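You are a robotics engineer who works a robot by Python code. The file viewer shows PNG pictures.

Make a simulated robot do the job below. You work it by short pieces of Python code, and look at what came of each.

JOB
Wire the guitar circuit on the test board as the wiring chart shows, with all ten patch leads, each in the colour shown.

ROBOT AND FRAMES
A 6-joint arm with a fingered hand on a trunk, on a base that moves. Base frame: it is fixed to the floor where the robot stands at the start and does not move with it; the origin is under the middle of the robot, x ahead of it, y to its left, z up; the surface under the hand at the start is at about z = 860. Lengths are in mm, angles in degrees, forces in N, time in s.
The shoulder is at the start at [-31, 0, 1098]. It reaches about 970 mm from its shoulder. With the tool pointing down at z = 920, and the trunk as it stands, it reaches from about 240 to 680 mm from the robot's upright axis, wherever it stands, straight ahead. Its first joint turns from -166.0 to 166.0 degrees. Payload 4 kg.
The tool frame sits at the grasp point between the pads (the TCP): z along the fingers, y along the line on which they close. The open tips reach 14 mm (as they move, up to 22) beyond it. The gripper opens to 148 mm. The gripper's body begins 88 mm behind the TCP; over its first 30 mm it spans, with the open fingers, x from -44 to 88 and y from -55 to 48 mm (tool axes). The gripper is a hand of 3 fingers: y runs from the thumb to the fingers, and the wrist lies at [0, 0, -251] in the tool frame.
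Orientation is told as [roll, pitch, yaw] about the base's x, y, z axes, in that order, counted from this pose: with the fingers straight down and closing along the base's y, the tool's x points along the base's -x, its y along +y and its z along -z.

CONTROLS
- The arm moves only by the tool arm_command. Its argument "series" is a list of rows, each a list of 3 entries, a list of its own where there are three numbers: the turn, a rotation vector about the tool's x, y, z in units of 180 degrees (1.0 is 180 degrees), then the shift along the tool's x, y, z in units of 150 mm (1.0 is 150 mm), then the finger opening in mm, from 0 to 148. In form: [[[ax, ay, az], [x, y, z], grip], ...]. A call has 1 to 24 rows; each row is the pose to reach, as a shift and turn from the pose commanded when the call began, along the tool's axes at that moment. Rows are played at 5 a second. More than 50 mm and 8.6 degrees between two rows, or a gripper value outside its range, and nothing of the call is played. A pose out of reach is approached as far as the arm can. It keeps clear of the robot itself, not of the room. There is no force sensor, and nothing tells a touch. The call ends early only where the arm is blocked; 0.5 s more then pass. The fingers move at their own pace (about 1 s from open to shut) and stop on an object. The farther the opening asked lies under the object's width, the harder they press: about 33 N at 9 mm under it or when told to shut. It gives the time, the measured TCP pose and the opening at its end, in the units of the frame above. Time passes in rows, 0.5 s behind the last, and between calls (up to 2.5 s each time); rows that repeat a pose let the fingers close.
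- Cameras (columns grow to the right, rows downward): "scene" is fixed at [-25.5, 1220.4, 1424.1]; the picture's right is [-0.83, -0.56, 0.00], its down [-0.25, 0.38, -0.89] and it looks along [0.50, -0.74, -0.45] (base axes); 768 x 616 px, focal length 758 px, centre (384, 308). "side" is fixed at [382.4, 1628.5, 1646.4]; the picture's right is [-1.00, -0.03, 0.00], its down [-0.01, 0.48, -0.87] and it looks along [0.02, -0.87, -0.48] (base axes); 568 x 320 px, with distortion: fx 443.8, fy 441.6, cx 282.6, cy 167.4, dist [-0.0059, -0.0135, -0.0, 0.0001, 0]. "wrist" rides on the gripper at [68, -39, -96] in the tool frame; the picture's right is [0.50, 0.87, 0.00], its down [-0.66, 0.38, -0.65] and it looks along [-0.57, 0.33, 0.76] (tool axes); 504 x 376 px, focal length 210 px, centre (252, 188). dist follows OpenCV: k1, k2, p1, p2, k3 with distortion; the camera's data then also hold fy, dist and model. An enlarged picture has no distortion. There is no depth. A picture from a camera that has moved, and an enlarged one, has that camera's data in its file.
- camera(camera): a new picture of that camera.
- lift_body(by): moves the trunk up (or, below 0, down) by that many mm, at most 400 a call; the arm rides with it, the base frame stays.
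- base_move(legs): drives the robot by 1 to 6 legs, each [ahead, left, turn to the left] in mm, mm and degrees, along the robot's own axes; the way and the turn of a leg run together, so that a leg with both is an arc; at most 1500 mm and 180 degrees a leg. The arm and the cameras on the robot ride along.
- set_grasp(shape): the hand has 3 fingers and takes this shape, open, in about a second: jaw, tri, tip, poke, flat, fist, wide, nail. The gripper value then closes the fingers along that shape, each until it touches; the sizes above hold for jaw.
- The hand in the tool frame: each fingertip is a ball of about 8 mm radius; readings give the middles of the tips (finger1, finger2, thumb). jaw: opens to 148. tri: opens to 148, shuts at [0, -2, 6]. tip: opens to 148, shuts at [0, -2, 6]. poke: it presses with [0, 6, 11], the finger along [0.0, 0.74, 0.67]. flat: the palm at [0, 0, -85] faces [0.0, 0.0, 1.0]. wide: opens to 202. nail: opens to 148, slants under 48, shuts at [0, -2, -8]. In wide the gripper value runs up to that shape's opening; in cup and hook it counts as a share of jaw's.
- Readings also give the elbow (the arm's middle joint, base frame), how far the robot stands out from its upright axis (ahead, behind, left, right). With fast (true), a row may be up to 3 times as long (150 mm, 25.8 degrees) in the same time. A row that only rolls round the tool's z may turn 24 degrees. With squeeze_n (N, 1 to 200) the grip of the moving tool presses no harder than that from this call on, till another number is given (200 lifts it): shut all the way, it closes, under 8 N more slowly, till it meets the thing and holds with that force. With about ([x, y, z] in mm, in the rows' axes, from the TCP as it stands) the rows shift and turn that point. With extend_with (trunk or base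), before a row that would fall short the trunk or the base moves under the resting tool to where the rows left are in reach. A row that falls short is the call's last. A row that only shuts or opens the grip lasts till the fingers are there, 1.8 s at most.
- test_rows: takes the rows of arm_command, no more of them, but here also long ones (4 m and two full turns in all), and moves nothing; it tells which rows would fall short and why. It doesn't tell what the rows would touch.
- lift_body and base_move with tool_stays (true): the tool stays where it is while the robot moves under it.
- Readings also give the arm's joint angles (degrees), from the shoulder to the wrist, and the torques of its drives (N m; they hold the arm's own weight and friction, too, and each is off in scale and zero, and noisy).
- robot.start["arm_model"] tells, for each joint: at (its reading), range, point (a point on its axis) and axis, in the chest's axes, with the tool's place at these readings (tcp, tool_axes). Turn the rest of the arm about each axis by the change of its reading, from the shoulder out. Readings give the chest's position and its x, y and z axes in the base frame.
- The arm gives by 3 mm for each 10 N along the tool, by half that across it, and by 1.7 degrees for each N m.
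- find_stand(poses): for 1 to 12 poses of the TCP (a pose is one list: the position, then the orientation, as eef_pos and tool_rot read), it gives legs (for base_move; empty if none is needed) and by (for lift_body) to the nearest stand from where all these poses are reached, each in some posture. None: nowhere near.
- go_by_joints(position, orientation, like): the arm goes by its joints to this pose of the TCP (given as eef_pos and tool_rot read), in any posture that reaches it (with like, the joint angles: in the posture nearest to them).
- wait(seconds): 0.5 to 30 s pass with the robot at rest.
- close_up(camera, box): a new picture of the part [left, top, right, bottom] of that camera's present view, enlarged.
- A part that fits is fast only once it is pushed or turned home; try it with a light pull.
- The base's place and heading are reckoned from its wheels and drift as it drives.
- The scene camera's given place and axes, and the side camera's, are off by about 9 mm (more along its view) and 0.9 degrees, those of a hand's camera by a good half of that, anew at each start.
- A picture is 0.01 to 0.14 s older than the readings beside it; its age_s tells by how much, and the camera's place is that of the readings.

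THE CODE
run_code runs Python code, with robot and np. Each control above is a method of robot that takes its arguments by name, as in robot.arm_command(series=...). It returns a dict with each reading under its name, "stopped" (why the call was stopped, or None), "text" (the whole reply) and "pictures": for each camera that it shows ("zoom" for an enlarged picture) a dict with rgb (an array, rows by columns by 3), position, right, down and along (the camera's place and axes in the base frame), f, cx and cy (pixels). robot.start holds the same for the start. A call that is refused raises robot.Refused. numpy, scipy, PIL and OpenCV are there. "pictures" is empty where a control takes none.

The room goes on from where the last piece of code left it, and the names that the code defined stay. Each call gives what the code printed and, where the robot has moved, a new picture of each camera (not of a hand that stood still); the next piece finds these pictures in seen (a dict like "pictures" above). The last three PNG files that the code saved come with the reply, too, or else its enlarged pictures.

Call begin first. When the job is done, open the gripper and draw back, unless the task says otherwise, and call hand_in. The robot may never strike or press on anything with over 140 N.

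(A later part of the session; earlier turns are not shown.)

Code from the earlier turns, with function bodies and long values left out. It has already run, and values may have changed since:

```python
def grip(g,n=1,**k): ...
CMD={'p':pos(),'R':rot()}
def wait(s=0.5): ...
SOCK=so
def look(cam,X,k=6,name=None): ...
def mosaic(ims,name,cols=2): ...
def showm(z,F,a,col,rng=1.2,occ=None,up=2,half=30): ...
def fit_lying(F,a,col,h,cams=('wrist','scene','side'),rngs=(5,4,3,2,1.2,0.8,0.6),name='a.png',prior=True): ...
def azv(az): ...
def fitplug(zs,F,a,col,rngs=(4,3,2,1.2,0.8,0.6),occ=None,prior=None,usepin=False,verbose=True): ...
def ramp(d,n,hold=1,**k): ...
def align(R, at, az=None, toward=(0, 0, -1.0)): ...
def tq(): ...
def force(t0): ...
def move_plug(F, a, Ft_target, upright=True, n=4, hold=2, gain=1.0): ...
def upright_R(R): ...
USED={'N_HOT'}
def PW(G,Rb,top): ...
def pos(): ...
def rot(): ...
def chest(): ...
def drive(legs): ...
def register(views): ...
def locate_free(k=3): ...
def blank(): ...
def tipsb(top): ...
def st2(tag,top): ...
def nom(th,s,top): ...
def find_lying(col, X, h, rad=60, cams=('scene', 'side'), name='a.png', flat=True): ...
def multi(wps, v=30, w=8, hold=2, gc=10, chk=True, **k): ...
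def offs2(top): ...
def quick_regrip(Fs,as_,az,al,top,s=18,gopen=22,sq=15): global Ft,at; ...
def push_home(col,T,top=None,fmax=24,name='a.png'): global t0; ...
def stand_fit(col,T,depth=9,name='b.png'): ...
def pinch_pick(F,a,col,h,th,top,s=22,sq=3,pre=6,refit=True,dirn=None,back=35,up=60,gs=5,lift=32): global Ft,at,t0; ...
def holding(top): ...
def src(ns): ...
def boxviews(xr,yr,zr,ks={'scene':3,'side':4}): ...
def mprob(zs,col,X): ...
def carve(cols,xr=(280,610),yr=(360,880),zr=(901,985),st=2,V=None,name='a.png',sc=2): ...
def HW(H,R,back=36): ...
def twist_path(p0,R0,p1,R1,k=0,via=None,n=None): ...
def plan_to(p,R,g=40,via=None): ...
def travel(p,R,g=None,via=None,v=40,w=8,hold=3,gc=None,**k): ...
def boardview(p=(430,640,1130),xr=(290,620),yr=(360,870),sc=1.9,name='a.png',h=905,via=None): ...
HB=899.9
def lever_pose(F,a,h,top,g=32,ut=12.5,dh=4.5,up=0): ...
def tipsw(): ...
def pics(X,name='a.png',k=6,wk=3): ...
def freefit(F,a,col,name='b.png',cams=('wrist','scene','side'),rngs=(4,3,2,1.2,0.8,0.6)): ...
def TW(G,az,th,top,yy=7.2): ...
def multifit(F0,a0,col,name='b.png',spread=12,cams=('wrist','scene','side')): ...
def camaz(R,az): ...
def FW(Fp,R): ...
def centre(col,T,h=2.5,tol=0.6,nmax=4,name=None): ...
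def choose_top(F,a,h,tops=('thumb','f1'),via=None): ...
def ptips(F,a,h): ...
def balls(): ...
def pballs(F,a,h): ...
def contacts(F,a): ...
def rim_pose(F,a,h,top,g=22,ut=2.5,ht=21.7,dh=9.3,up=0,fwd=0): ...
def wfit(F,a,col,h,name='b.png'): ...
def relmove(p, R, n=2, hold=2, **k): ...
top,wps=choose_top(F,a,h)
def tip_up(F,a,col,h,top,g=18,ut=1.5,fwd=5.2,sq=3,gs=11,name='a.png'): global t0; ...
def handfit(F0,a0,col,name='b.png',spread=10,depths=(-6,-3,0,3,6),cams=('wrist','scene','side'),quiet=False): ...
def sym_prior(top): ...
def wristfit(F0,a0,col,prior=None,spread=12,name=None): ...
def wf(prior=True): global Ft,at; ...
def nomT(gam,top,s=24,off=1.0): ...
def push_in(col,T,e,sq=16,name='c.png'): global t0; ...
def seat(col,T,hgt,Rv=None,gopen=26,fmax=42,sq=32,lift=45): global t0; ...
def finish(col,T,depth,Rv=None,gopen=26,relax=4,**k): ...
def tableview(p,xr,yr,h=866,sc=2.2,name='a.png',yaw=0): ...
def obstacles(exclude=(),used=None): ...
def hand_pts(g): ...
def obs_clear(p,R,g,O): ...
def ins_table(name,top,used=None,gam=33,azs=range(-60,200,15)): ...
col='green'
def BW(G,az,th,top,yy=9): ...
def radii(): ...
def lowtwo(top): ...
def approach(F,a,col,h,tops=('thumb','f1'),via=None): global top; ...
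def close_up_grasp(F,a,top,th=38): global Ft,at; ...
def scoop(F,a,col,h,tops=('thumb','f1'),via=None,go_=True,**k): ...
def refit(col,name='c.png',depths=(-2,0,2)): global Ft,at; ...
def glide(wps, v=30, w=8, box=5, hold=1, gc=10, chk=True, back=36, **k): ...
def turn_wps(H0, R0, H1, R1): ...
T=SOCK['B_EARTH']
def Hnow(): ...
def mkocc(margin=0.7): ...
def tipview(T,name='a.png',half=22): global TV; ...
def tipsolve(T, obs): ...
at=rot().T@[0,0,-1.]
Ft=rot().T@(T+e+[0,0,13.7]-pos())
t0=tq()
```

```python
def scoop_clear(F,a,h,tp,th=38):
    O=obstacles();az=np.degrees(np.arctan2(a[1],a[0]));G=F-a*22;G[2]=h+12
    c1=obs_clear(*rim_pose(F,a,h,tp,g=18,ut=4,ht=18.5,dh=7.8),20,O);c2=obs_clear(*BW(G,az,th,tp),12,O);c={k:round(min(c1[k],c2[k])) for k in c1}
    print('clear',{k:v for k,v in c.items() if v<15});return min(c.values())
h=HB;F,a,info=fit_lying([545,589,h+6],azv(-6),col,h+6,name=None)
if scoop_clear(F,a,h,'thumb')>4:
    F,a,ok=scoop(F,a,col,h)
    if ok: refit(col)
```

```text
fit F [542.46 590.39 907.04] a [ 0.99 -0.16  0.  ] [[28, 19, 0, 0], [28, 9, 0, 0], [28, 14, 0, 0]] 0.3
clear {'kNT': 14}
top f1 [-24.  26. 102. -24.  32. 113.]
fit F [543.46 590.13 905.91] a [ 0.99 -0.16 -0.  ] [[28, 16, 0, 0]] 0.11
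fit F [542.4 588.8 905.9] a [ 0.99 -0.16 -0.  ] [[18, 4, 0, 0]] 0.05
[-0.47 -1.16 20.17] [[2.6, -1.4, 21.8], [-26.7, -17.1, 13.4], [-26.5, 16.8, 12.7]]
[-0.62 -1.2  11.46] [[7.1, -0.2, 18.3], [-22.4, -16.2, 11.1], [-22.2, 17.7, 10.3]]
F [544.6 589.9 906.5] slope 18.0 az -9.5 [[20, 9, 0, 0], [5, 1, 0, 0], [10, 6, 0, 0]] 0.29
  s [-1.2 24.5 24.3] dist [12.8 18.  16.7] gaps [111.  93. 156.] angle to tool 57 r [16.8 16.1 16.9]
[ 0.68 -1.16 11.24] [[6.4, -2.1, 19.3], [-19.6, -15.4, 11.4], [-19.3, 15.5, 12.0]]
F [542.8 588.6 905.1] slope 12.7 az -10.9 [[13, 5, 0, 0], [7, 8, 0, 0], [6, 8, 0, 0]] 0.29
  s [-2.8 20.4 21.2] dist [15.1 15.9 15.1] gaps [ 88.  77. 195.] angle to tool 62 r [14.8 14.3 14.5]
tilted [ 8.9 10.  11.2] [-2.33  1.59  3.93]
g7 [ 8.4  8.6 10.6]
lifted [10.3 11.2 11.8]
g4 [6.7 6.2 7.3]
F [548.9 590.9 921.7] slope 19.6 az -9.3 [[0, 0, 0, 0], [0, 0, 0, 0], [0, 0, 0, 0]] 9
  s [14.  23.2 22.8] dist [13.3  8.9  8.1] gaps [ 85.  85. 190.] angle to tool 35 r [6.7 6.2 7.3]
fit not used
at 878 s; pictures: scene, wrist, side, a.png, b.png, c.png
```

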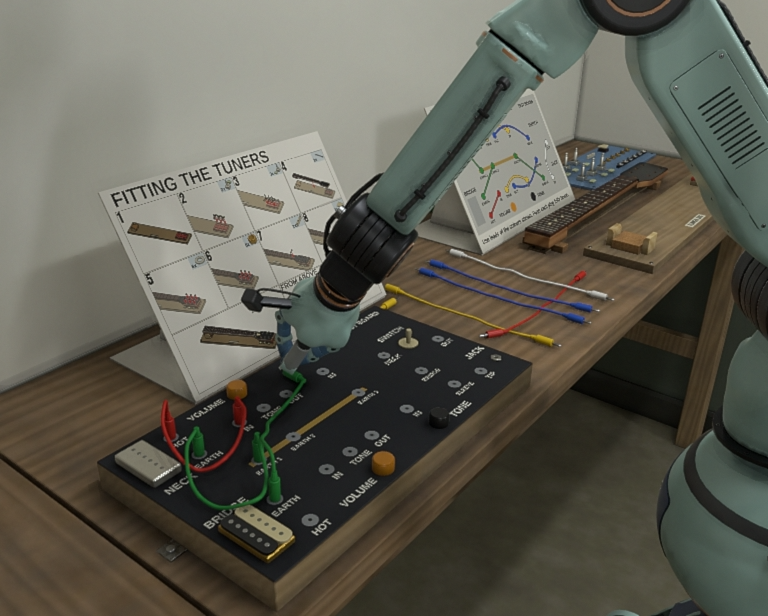

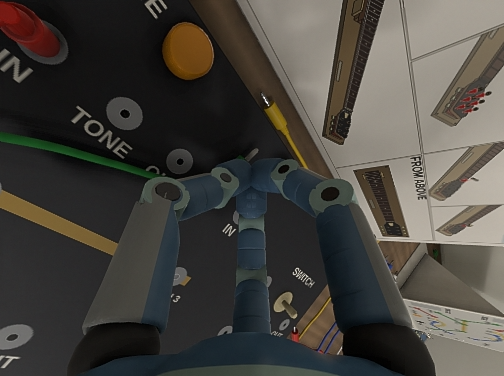

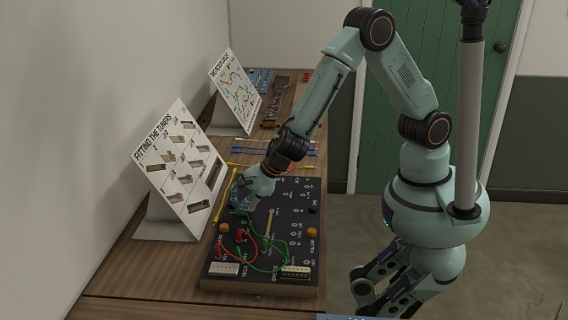

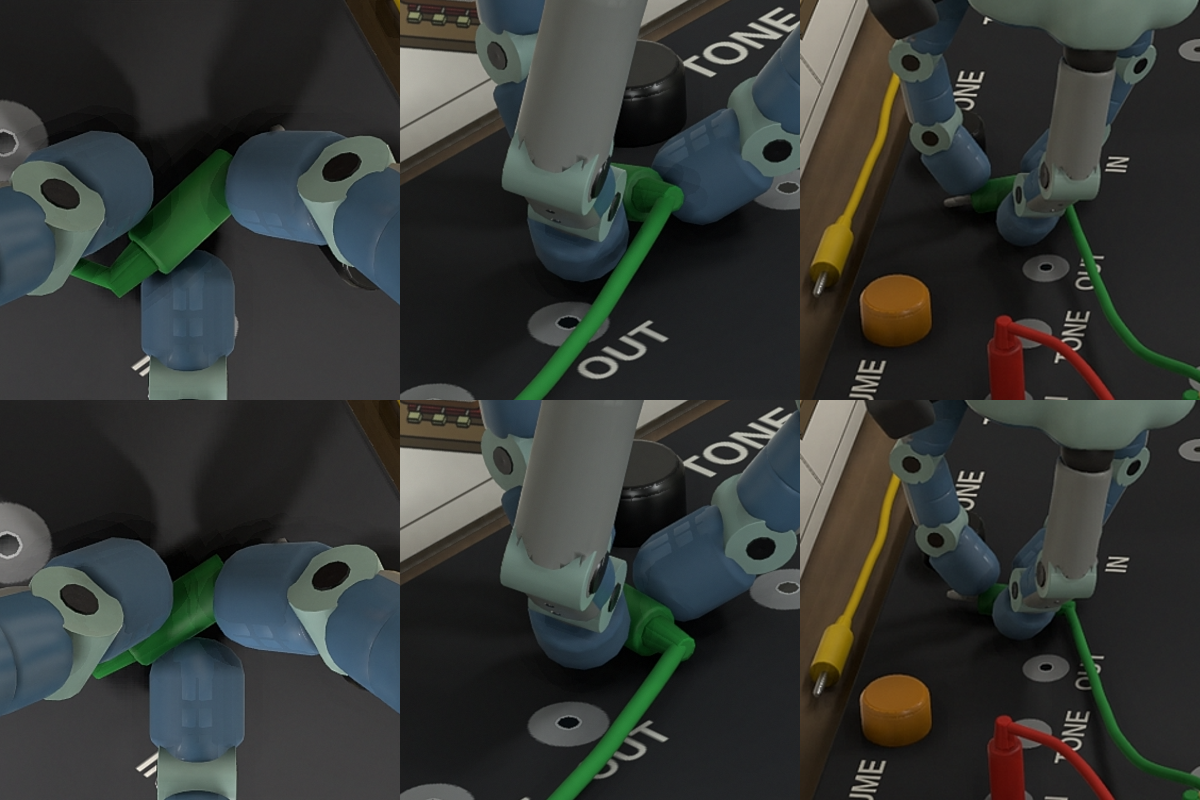

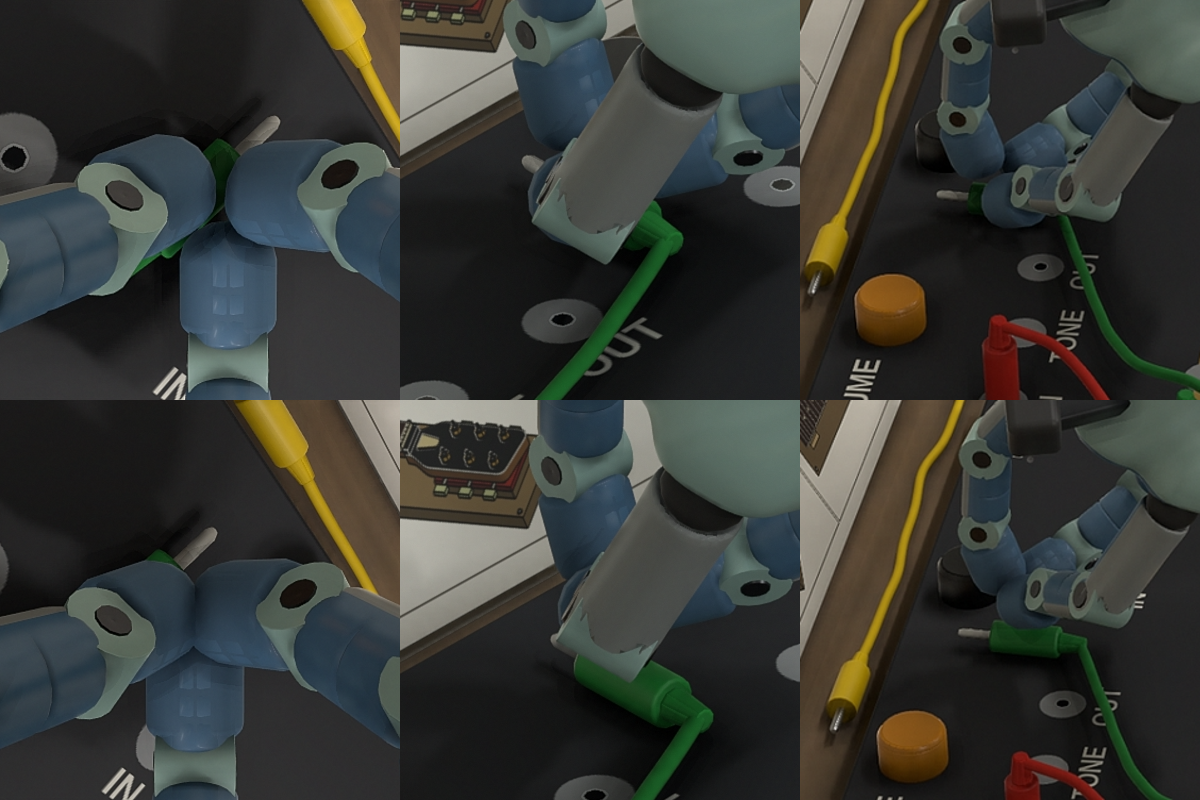

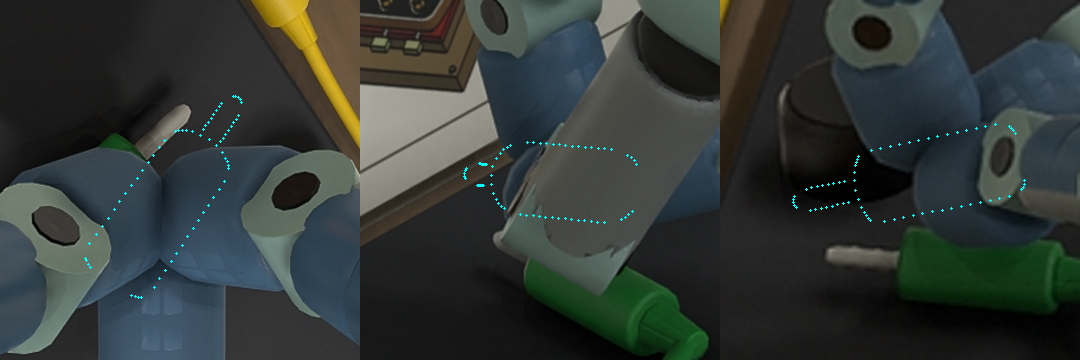

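```python
def tip_up(F,a,col,h,top,g=18,ut=1.2,fwd=5.2,sq=2,gs=9,pen=4.0,dh=7.8,name='a.png'):
    global t0
    kw=dict(g=g,ut=ut,ht=20.3,dh=dh)
    relmove(*rim_pose(F,a,h,top,up=11,**kw),n=3,g=g,squeeze_n=200)
    F,a=wfit(F,a,col,h,None);t0=tq()
    relmove(*rim_pose(F,a,h,top,up=-pen,**kw),hold=1);f=force(t0);print(f,pballs(F,a,h))
    if f[2]<6: ramp([0,0,-min(2.5,(8-f[2])/1.7)],1,hold=1);print(force(t0),pballs(F,a,h))
    d=np.r_[a[:2],0]/np.linalg.norm(a[:2]);ramp(d*fwd+[0,0,-0.3],2,hold=0);print(force(t0),pballs(F,a,h))
    b=np.radians(17);F2,a2,info=freefit(F+d*2,d*np.cos(b)-[0,0,np.sin(b)],col,name=None,rngs=(3,2,1.2,.8,.6));contacts(F2,a2);i1=pics(F-a*8,None)
    if a2[2]>-0.13: mosaic(i1,name,3);return F,a,None,None
    grip(gs,1,squeeze_n=sq);print(force(t0),pballs(F,a,h))
    F2,a2,info=freefit(F2,a2,col,name='c.png',rngs=(3,2,1.2,.8,.6));s,gp=contacts(F2,a2);i2=pics(F-a*8,None);mosaic(i1+i2,name,3)
    if gp.max()>186 and a2[2]>-0.26: return F,a,None,None
    return F,a,F2,a2
def retry(F,a,col,h,**k):
    grip(22,1,squeeze_n=200);p,R=rim_pose(F,a,h,top,up=35);multi([(CMD['p']+[0,0,15],CMD['R']),(p,R)],g=36,hold=2,chk=False,verbose=False)
    F1,a1,info=fit_lying(F,a,col,h+6,cams=['wrist'],name=None,rngs=(8,6,4,3,2,1.2,.8,.6))
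    if np.sum(info['n'])<30: print('plug not found');return F,a,False
    return scoop(F1,a1,col,h,go_=False,**k)
F,a,ok=retry(F,a,col,h)
if ok: refit(col)
```

```text
fit F [543.34 591.23 905.9 ] a [ 0.99 -0.15  0.  ] [[28, 12, 0, 0]] 0.06
fit F [544.7  591.66 905.91] a [ 0.99 -0.16 -0.  ] [[18, 8, 0, 0]] 0.08
[-0.82 -0.24 17.66] [[1.1, -2.6, 22.2], [-27.3, -19.8, 12.8], [-27.9, 15.8, 14.1]]
[-1.88 -0.47 20.72] [[3.5, -1.2, 21.7], [-23.5, -18.7, 12.4], [-24.0, 16.8, 13.7]]
F [545.8 591.9 907. ] slope 16.9 az -8.5 [[17, 8, 0, 0], [2, 0, 0, 0], [9, 8, 0, 0]] 0.17
  s [ 1.9 25.2 25.7] dist [14.8 19.  16.7] gaps [100.  90. 170.] angle to tool 58 r [15.  17.3 17.2]
[-0.1  -0.25 12.17] [[6.9, -2.0, 18.2], [-22.4, -17.9, 10.6], [-22.1, 13.9, 11.5]]
F [545.6 590.5 905.8] slope 18.3 az -8.2 [[18, 8, 0, 0], [4, 4, 0, 0], [10, 7, 0, 0]] 0.15
  s [-1.7 24.  23.5] dist [13.5 16.8 15.4] gaps [102.  96. 163.] angle to tool 57 r [17.4 15.3 14.9]
tilted [14.7 15.1 14.9] [-1.96  1.81  3.73]
g7 [13.8 13.9 13.2]
lifted [12.7 13.3 13.1]
g4 [12.7 13.3 13.1]
F [545.1 593.  927.1] slope 6.7 az -7.0 [[14, 8, 0, 0], [0, 0, 0, 0], [12, 5, 0, 0]] 0.15
  s [ 2.3 20.7 20.4] dist [13.  16.2 13.2] gaps [ 95. 158. 107.] angle to tool 48 r [12.7 13.3 13.1]
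at 889 s; pictures: scene, wrist, side, a.png, b.png, c.png
```

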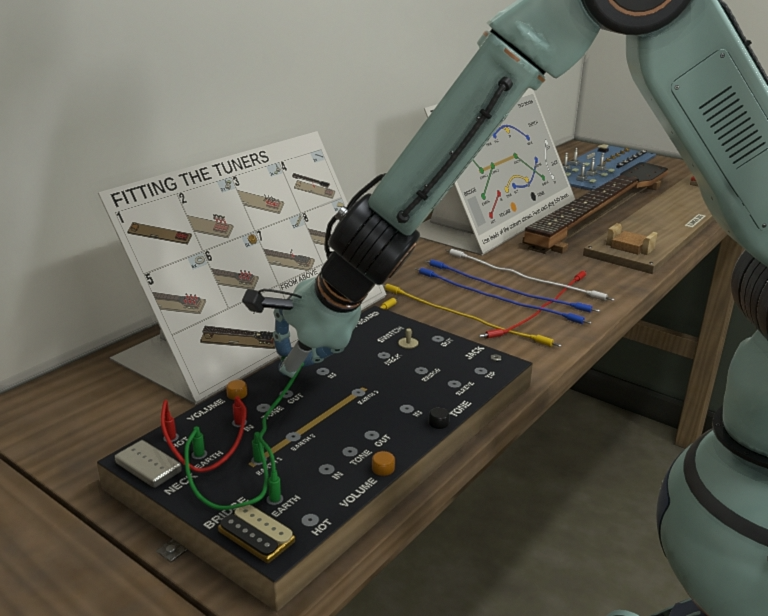

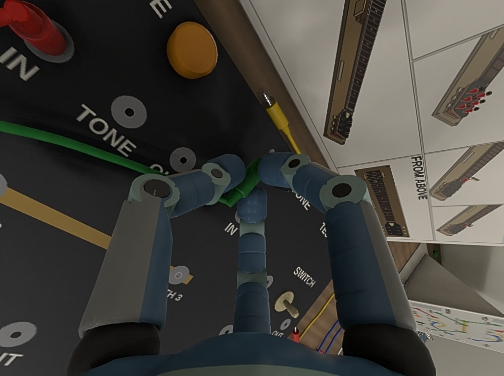

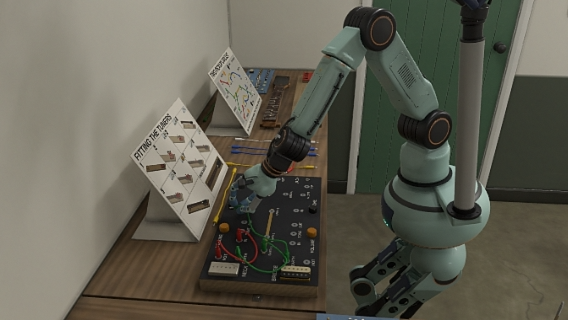

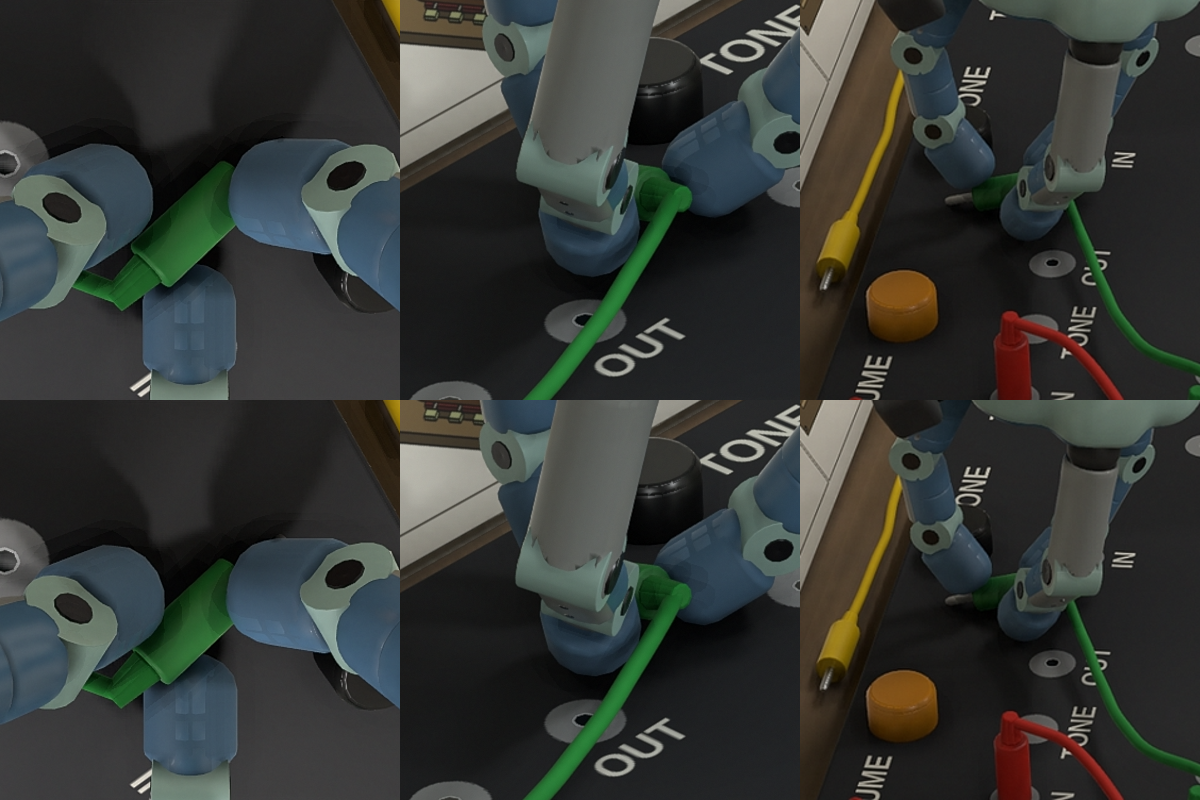

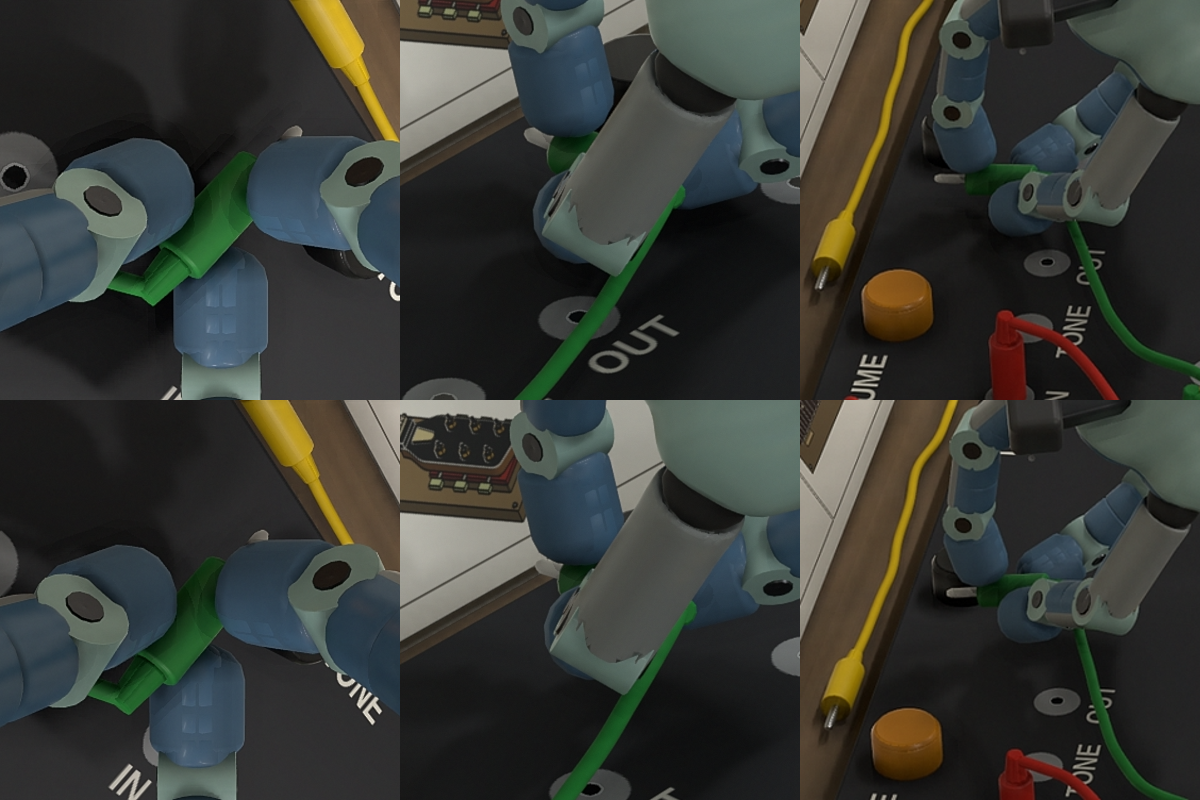

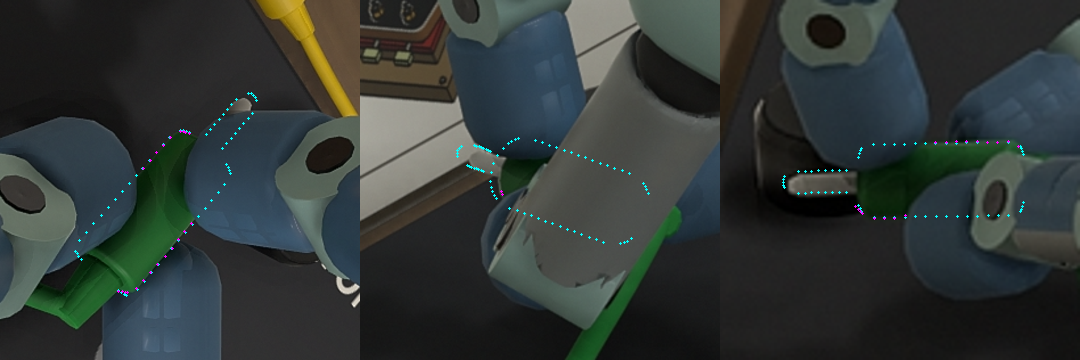

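```python
ramp([0,0,15],1,hold=3,squeeze_n=20);print(radii());refit(col)
wait(1.5);print(radii());refit(col)
```

```text
[12.7 12.5 13.1]
F [546.8 592.3 942.1] slope 8.0 az -7.3 [[14, 8, 0, 0], [0, 0, 0, 0], [12, 5, 0, 0]] 0.15
  s [ 1.9 20.8 19.7] dist [13.1 15.2 13. ] gaps [109.  96. 154.] angle to tool 47 r [12.7 12.5 13.1]
[12.7 12.5 13.1]
F [546.7 592.5 942.1] slope 8.3 az -7.1 [[14, 8, 0, 0], [0, 0, 0, 0], [12, 5, 0, 0]] 0.16
  s [ 1.8 20.7 19.5] dist [12.9 15.5 12.9] gaps [112.  96. 152.] angle to tool 46 r [12.7 12.5 13.1]
at 891 s; pictures: scene, wrist, side, c.png
```

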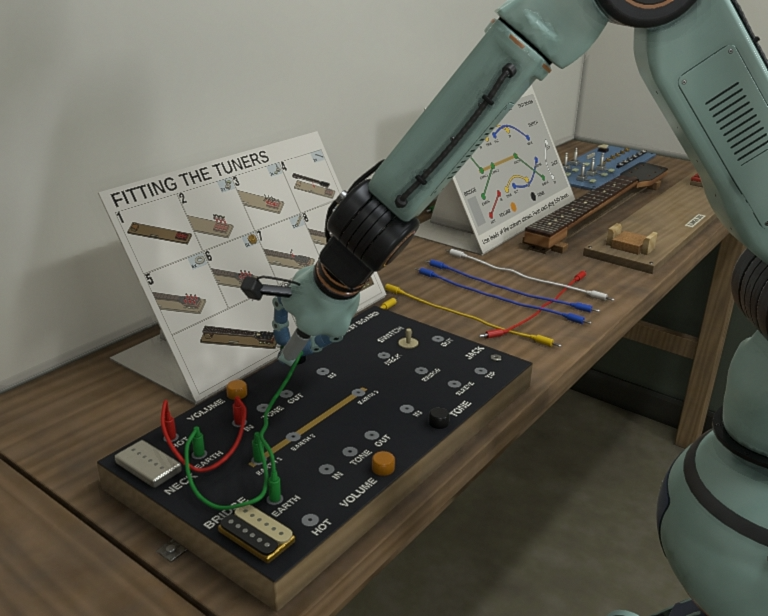

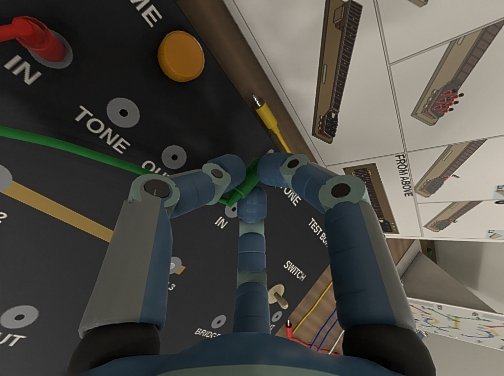

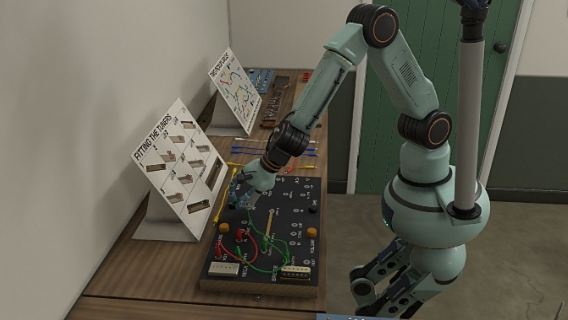

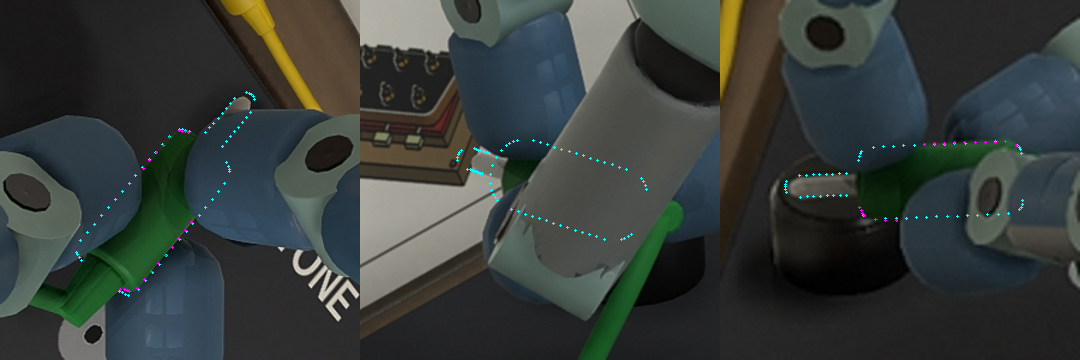

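```python
ramp([-10,3,-17],2,hold=1)
grip(12,3,squeeze_n=3);print(radii());refit(col,name='b.png')
grip(7,2,squeeze_n=6);print(radii());refit(col,name='c.png')
```

```text
[12.8 14.1 15. ]
F [535.8 596.9 926.3] slope 5.7 az -11.2 [[15, 5, 0, 0], [0, 0, 0, 0], [13, 9, 0, 0]] 0.15
  s [-0.2 18.5 18.6] dist [11.4 19.6 13.3] gaps [ 97. 135. 128.] angle to tool 49 r [12.8 14.1 15. ]
[12.8 14.1 14. ]
F [535.8 596.8 926.3] slope 6.2 az -12.3 [[14, 5, 0, 0], [0, 0, 0, 0], [13, 9, 0, 0]] 0.16
  s [-0.1 18.1 18.4] dist [11.3 19.8 12.5] gaps [ 98. 126. 136.] angle to tool 48 r [12.8 14.1 14. ]
at 894 s; pictures: scene, wrist, side, b.png, c.png
```

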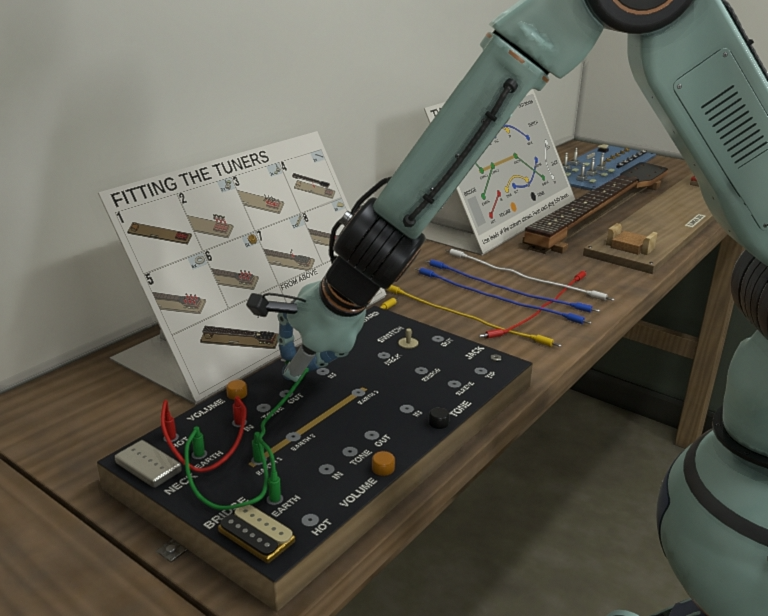

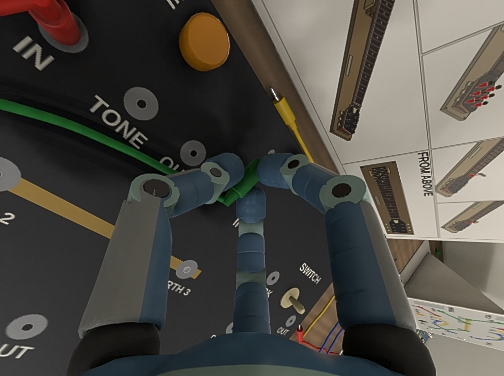

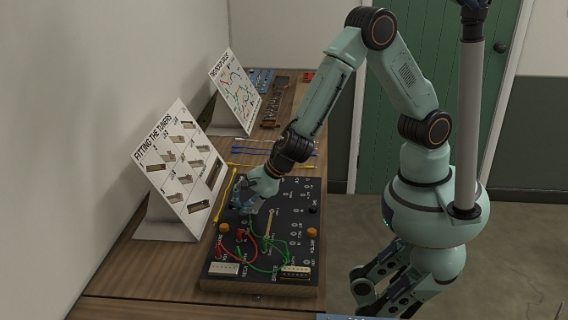

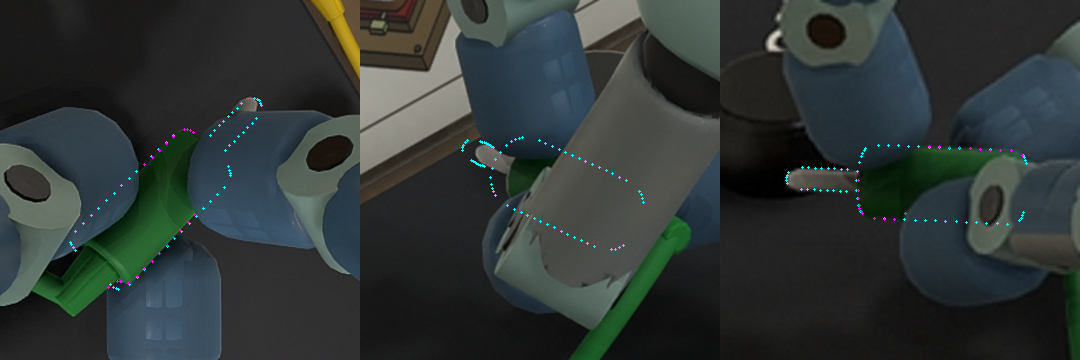

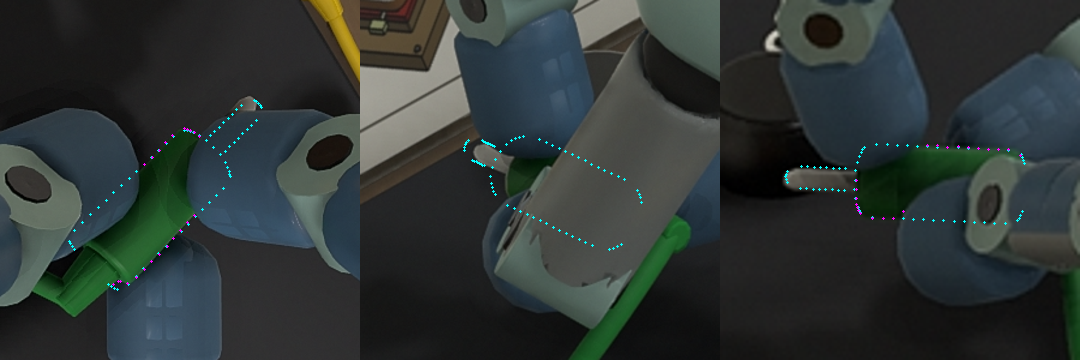

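```python
def put_down(G,az,h,th=25,via=None):
    p,R=BW(np.r_[G[:2],h+11.5],az,th,top)
    travel(p+[0,0,15],R,via=via,v=20,w=7,hold=0,gc=12,squeeze_n=10);ramp([0,0,-15],2,hold=1)
    grip(24,2,squeeze_n=200);ramp([0,0,32],2,hold=2,g=36)
put_down(np.array([462,590.]),-70,h)
F,a,info=fit_lying(np.array([462,590,h+6])+azv(-70)*19,azv(-70),col,h+6,cams=['wrist'],name='b.png',rngs=(8,6,4,3,2,1.2,.8,.6))
if np.sum(info['n'])>30 and scoop_clear(F,a,h,top)>4:
    F,a,ok=scoop(F,a,col,h,go_=False,ut=0.6,fwd=4.4,sq=2.6,gs=11,pen=3.3)
    if ok: refit(col)
```

```text
psi 53.538640137544334
0 q [-32.  24. 109. -52.  40. 173.] {'j6'} {'board': 13}
1 q [-33.  29.  98. -35.  57. 187.] {'j6'} {'board': 15}
psi -306.46135986245565
0 q [-31.  23. 116. -77.  29. 131.]  {'board': 9}
1 q [-31.  23. 113. -67.  32.  83.]  {'board': 8}
2 q [-32.  24. 111. -59.  36.  38.]  {'board': 11}
3 q [-32.  24. 109. -52.  40.  -7.]  {'board': 11}
4 q [-32.  25. 106. -46.  44. -50.]  {'board': 11}
5 q [-33.  26. 104. -42.  48. -92.]  {'board': 13}
6 q [ -33.   27.  101.  -38.   53. -133.]  {'board': 13}
7 q [ -33.   29.   98.  -35.   57. -173.] {'j6'} {'board': 14}
Traceback (most recent call last):
  File "code148", line 5, in <module>
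    put_down(np.array([462,590.]),-70,h)
    ~~~~~~~~^^^^^^^^^^^^^^^^^^^^^^^^^^^^
  File "code148", line 3, in put_down
    travel(p+[0,0,15],R,via=via,v=20,w=7,hold=0,gc=12,squeeze_n=10);ramp([0,0,-15],2,hold=1)
    ~~~~~~^^^^^^^^^^^^^^^^^^^^^^^^^^^^^^^^^^^^^^^^^^^^^^^^^^^^^^^^^
  File "code105", line 16, in travel
    return multi(plan_to(p,R,gc,via),g=g,v=v,w=w,hold=hold,chk=False,verbose=False,**k)
                 ~~~~~~~^^^^^^^^^^^^
  File "code105", line 13, in plan_to
    raise RuntimeError('no way')
RuntimeError: no way
at 894 s; pictures: none, as the robot has not moved
```

```python
put_down(np.array([470,590.]),-35,h)
F,a,info=fit_lying(np.array([470,590,h+6])+azv(-35)*19,azv(-35),col,h+6,cams=['wrist'],name='b.png',rngs=(8,6,4,3,2,1.2,.8,.6))
if np.sum(info['n'])>30 and scoop_clear(F,a,h,top)>4:
    ramp([0,0,30],1,hold=0)
    F,a,ok=scoop(F,a,col,h,tops=('thumb',),via=[],ut=0.6,fwd=4.4,sq=2.6,gs=11,pen=3.3)
    if ok: refit(col)
```

```text
fit F [489.65 577.74 905.9 ] a [ 0.92 -0.4  -0.  ] [[22, 12, 0, 0]] 0.08
clear {}
top thumb [ -27.   22.  110.  -31.   33. -104.]
fit F [491.17 579.06 905.91] a [ 0.92 -0.39 -0.  ] [[28, 16, 0, 0]] 0.13
fit F [490.78 579.4  905.9 ] a [ 0.93 -0.37 -0.  ] [[17, 7, 0, 0]] 0.08
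[-0.37 -0.29 10.51] [[-26.8, -16.7, 11.2], [-27.9, 17.3, 11.2], [0.5, -1.2, 19.5]]
[-0.87  0.33  7.02] [[-21.5, -15.2, 11.2], [-22.6, 18.9, 11.3], [7.6, 0.6, 18.6]]
F [493.7 578.2 906.4] slope 17.4 az -22.9 [[18, 7, 0, 0], [14, 2, 0, 0], [7, 5, 0, 0]] 0.29
  s [24.8 26.4 -0.5] dist [15.8 18.7 12.9] gaps [103. 160.  97.] angle to tool 58 r [15.8 17.1 17.3]
[ 0.23 -0.09  6.05] [[-22.0, -13.8, 12.0], [-20.8, 17.0, 12.0], [7.6, 0.9, 19.0]]
F [493.8 578.8 905.3] slope 19.5 az -21.7 [[17, 4, 0, 0], [7, 1, 0, 0], [2, 0, 0, 0]] 0.22
  s [25.8 24.6  0.2] dist [14.4 16.7 14.3] gaps [100. 165.  95.] angle to tool 56 r [14.7 14.6 17.3]
tilted [13.5 14.6 15.2] [0.53 1.72 0.11]
g7 [14.1 14.  13.6]
lifted [12.5 10.6  9.8]
g4 [12.5 10.6  9.8]
F [496.7 580.2 925.8] slope 19.7 az -21.3 [[9, 8, 0, 0], [0, 0, 0, 0], [4, 15, 0, 0]] 0.05
  s [23.6 22.2 14.6] dist [13.9 14.3 14.3] gaps [109. 155.  96.] angle to tool 34 r [12.5 10.6  9.8]
at 915 s; pictures: scene, wrist, side, a.png, b.png, c.png
```

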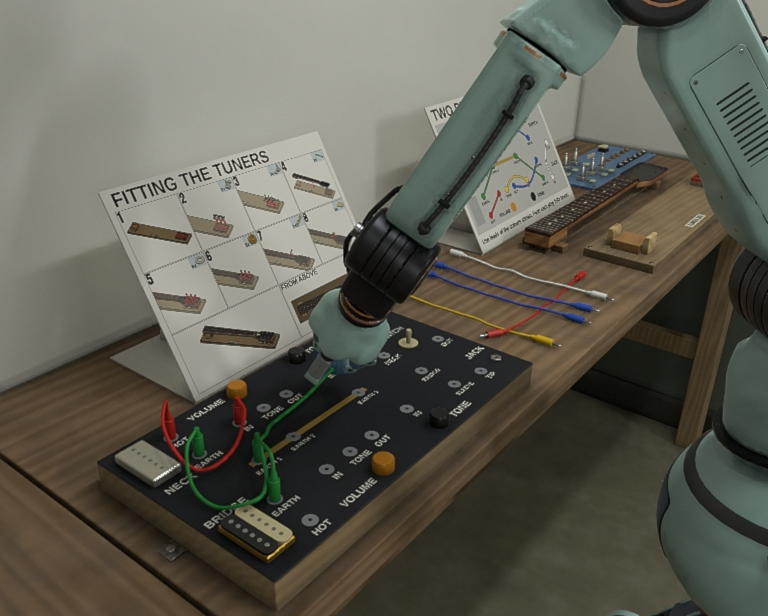

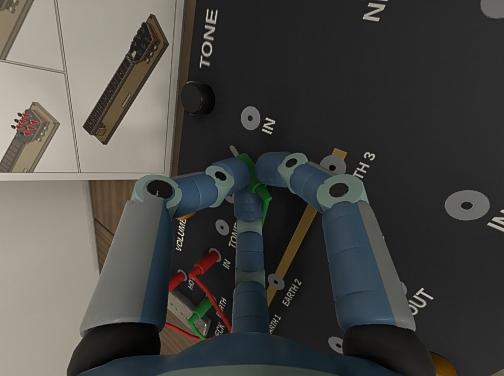

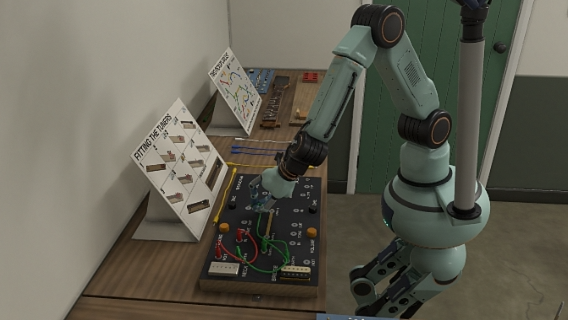

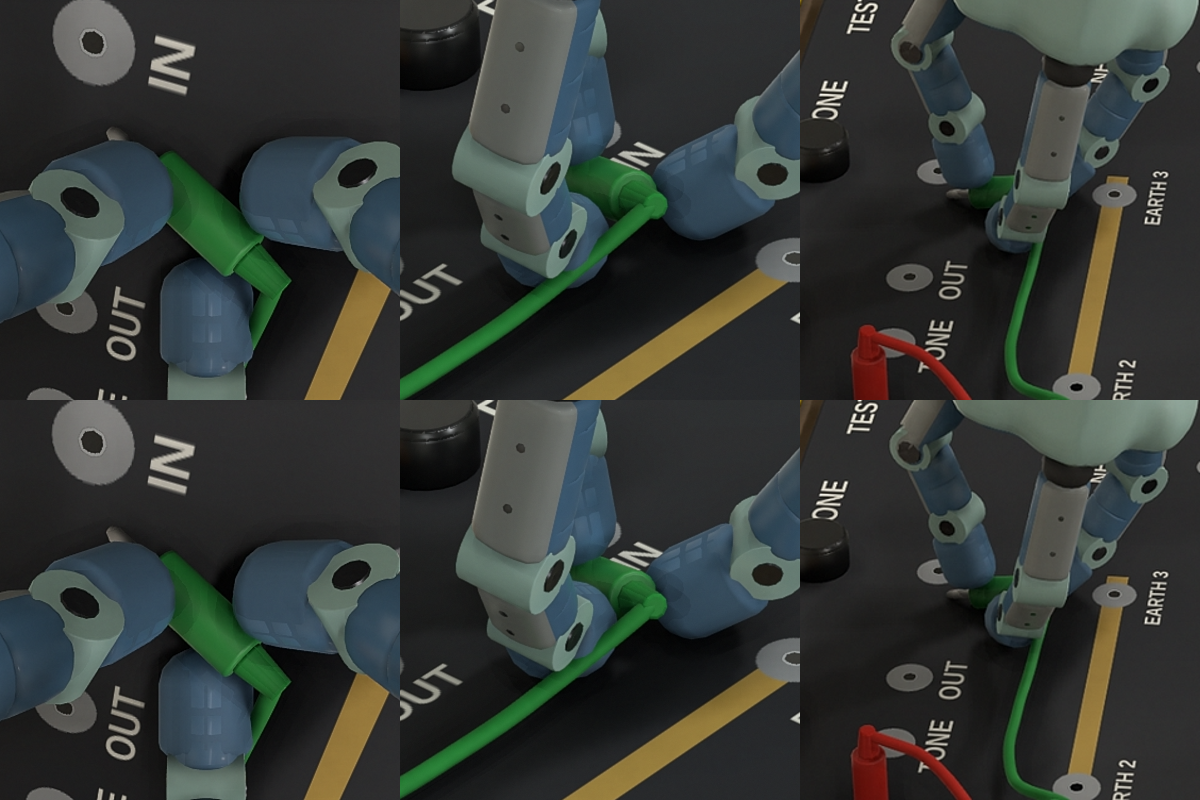

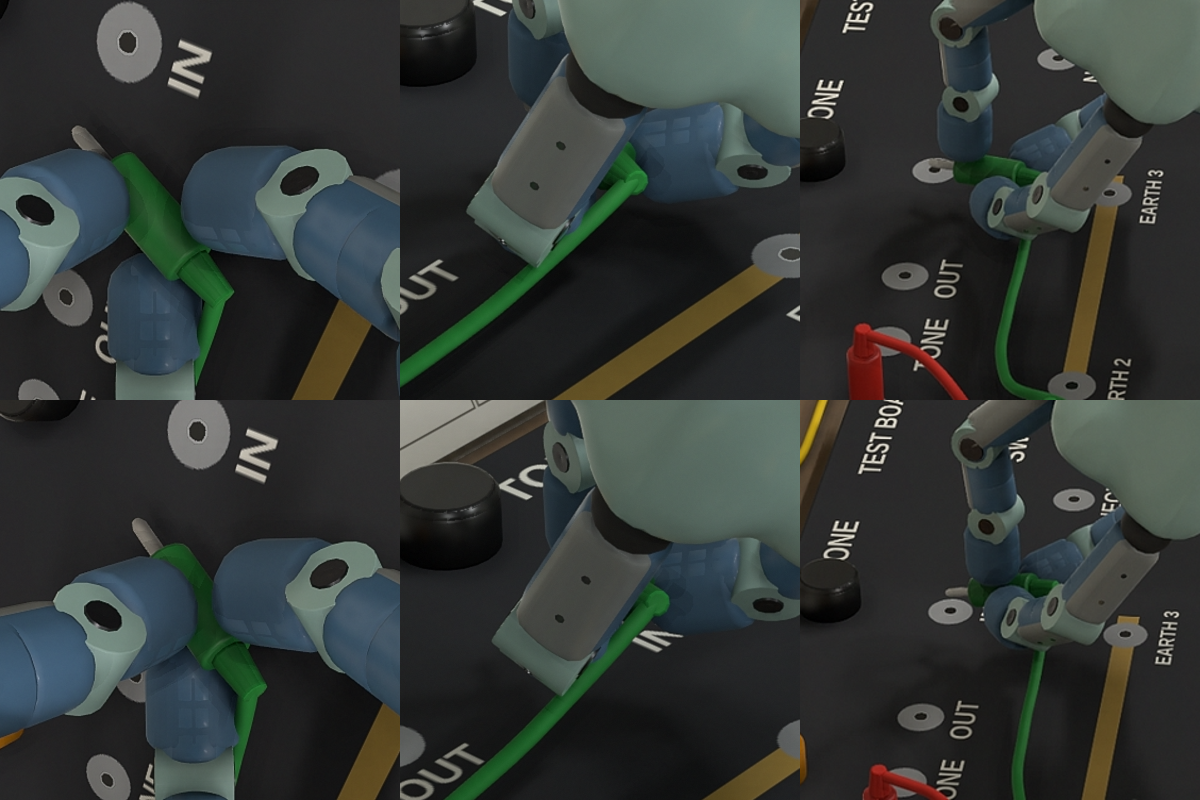

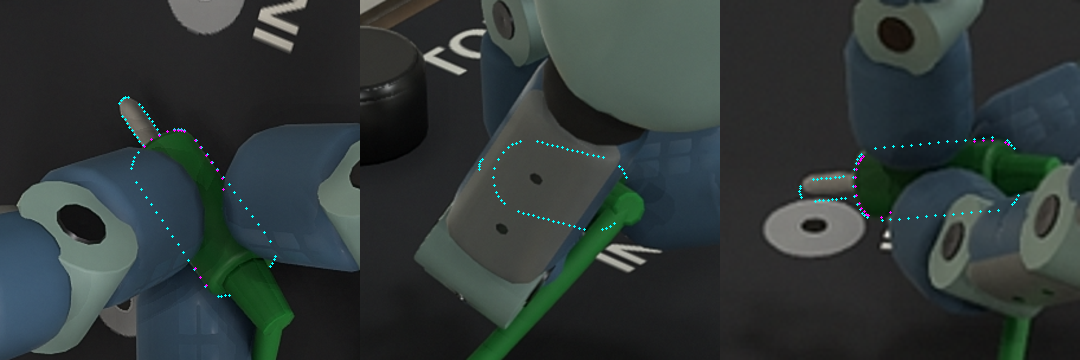

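```python
tip_up.__defaults__=(18,0.6,4.4,2.6,11,3.3,7.8,'a.png')
def held2(col,T,name='b.png',wa=20,lim=6,cams=('scene','side')):
    global Ft,at
    F0=pos()+rot()@Ft;a0=rot()@at;zs=[look(c,F0-a0*5,6 if c!='wrist' else 2.8) for c in cams];occ=mkocc(-0.5)
    F,a,info=fitplug(zs,F0,a0,col,rngs=(3,2,1.2,.8,.6),occ=occ,verbose=False,prior=lambda F_,a_: np.r_[(a_-a0)*wa,(F_-F0)*0.04])
    if name: mosaic([showm(q,F,a,col,1.5,occ)[0] for q in zs],name,len(zs))
    ns=np.sum(info['n'],1);ok=ns.sum()>=26 and np.sort(ns)[-2]>=7 and np.linalg.norm(F-F0)<lim and info['sd'].max()<0.7 and info['rms']<0.3
    e=F+13.7*a-T;print('tip-hole',e.round(1),'a',a.round(3),ns,round(info['rms'],2),'sd',info['sd'].round(2),'shift',(F-F0).round(1),'' if ok else 'POOR')
    if ok: Ft=rot().T@(F-pos());at=rot().T@a;return F,a,e,True
    return F0,a0,F0+13.7*a0-T,False
def centre(col,T,h=2.5,tol=0.7,nmax=4,name='b.png',**k):
    for i in range(nmax+1):
        F,a,e,ok=held2(col,T,name=name,wa=6 if i==0 else 20,**k)
        if not ok: return F,a,e,False
        if (np.linalg.norm(e[:2])<tol and e[2]<h+1.5) or i==nmax: break
        move_plug(F,a,T+[0,0,13.7+h] if i==0 else T+[0,0,h]-13.7*a,n=2 if abs(e[2]-h)>4 else 1,hold=2,gain=1 if i==0 else .85,upright=i==0 and a[2]>-np.cos(np.radians(2)))
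    return F,a,e,np.linalg.norm(e[:2])<1.1
def push_in(col,T,e,sq=16,name='c.png',**k):
    global t0
    t0=tq();ramp([0,0,-e[2]-4],2,hold=1,squeeze_n=sq);F,a,e,ok=held2(col,T,name=name,wa=10,**k);f=force(t0);print('   ',f)
    if ok and e[2]>-0.7 and np.linalg.norm(e[:2])>1.6: print('not in the mouth');ramp([0,0,6],2,hold=1);return F,a,e,False
    for i in range(4):
        ramp([0,0,-4.3],2,hold=1);F,a,e,ok=held2(col,T,name=name,wa=10,**k);f=force(t0);print('   ',f)
        if e[2]<(-7 if ok else -9) or f[2]>17 or a[2]>-0.975: break
    return F,a,e,e[2]<-5.5
T=SOCK['E2'];Ri=align(rot(),at,95)
tw=turn_wps([490,640,1010],CMD['R'],[480,790,1090],Ri)[0]
glide([HW([485,610,985],CMD['R'])]+tw+[HW([480,770,1040],Ri),FW(T+[10,25,60],Ri),FW(T+[0,0,13.7+12],Ri)],v=25,box=2,hold=2)
F,a,e,ok=centre(col,T)
z=look('scene',T+[0,30,30],3);z2=look('side',T+[0,30,30],4);mosaic([z,z2],'a.png')
```

```text
tip-hole [ 2.4  2.3 15.8] a [-0.04  0.04 -1.  ] [24 22] 0.09 sd [0.25 0.41 0.08] shift [ 0.3  1.4 -0.1] 
tip-hole [-0.1  0.9  2.9] a [-0.01  0.01 -1.  ] [23 22] 0.07 sd [0.14 0.19 0.08] shift [ 0.4  0.6 -0.3] 
tip-hole [-0.6 -0.1  2.1] a [-0.01  0.02 -1.  ] [23 22] 0.07 sd [0.13 0.29 0.08] shift [-1.7 -0.4  0.1]
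at 922 s; pictures: scene, wrist, side, b.png, a.png
```

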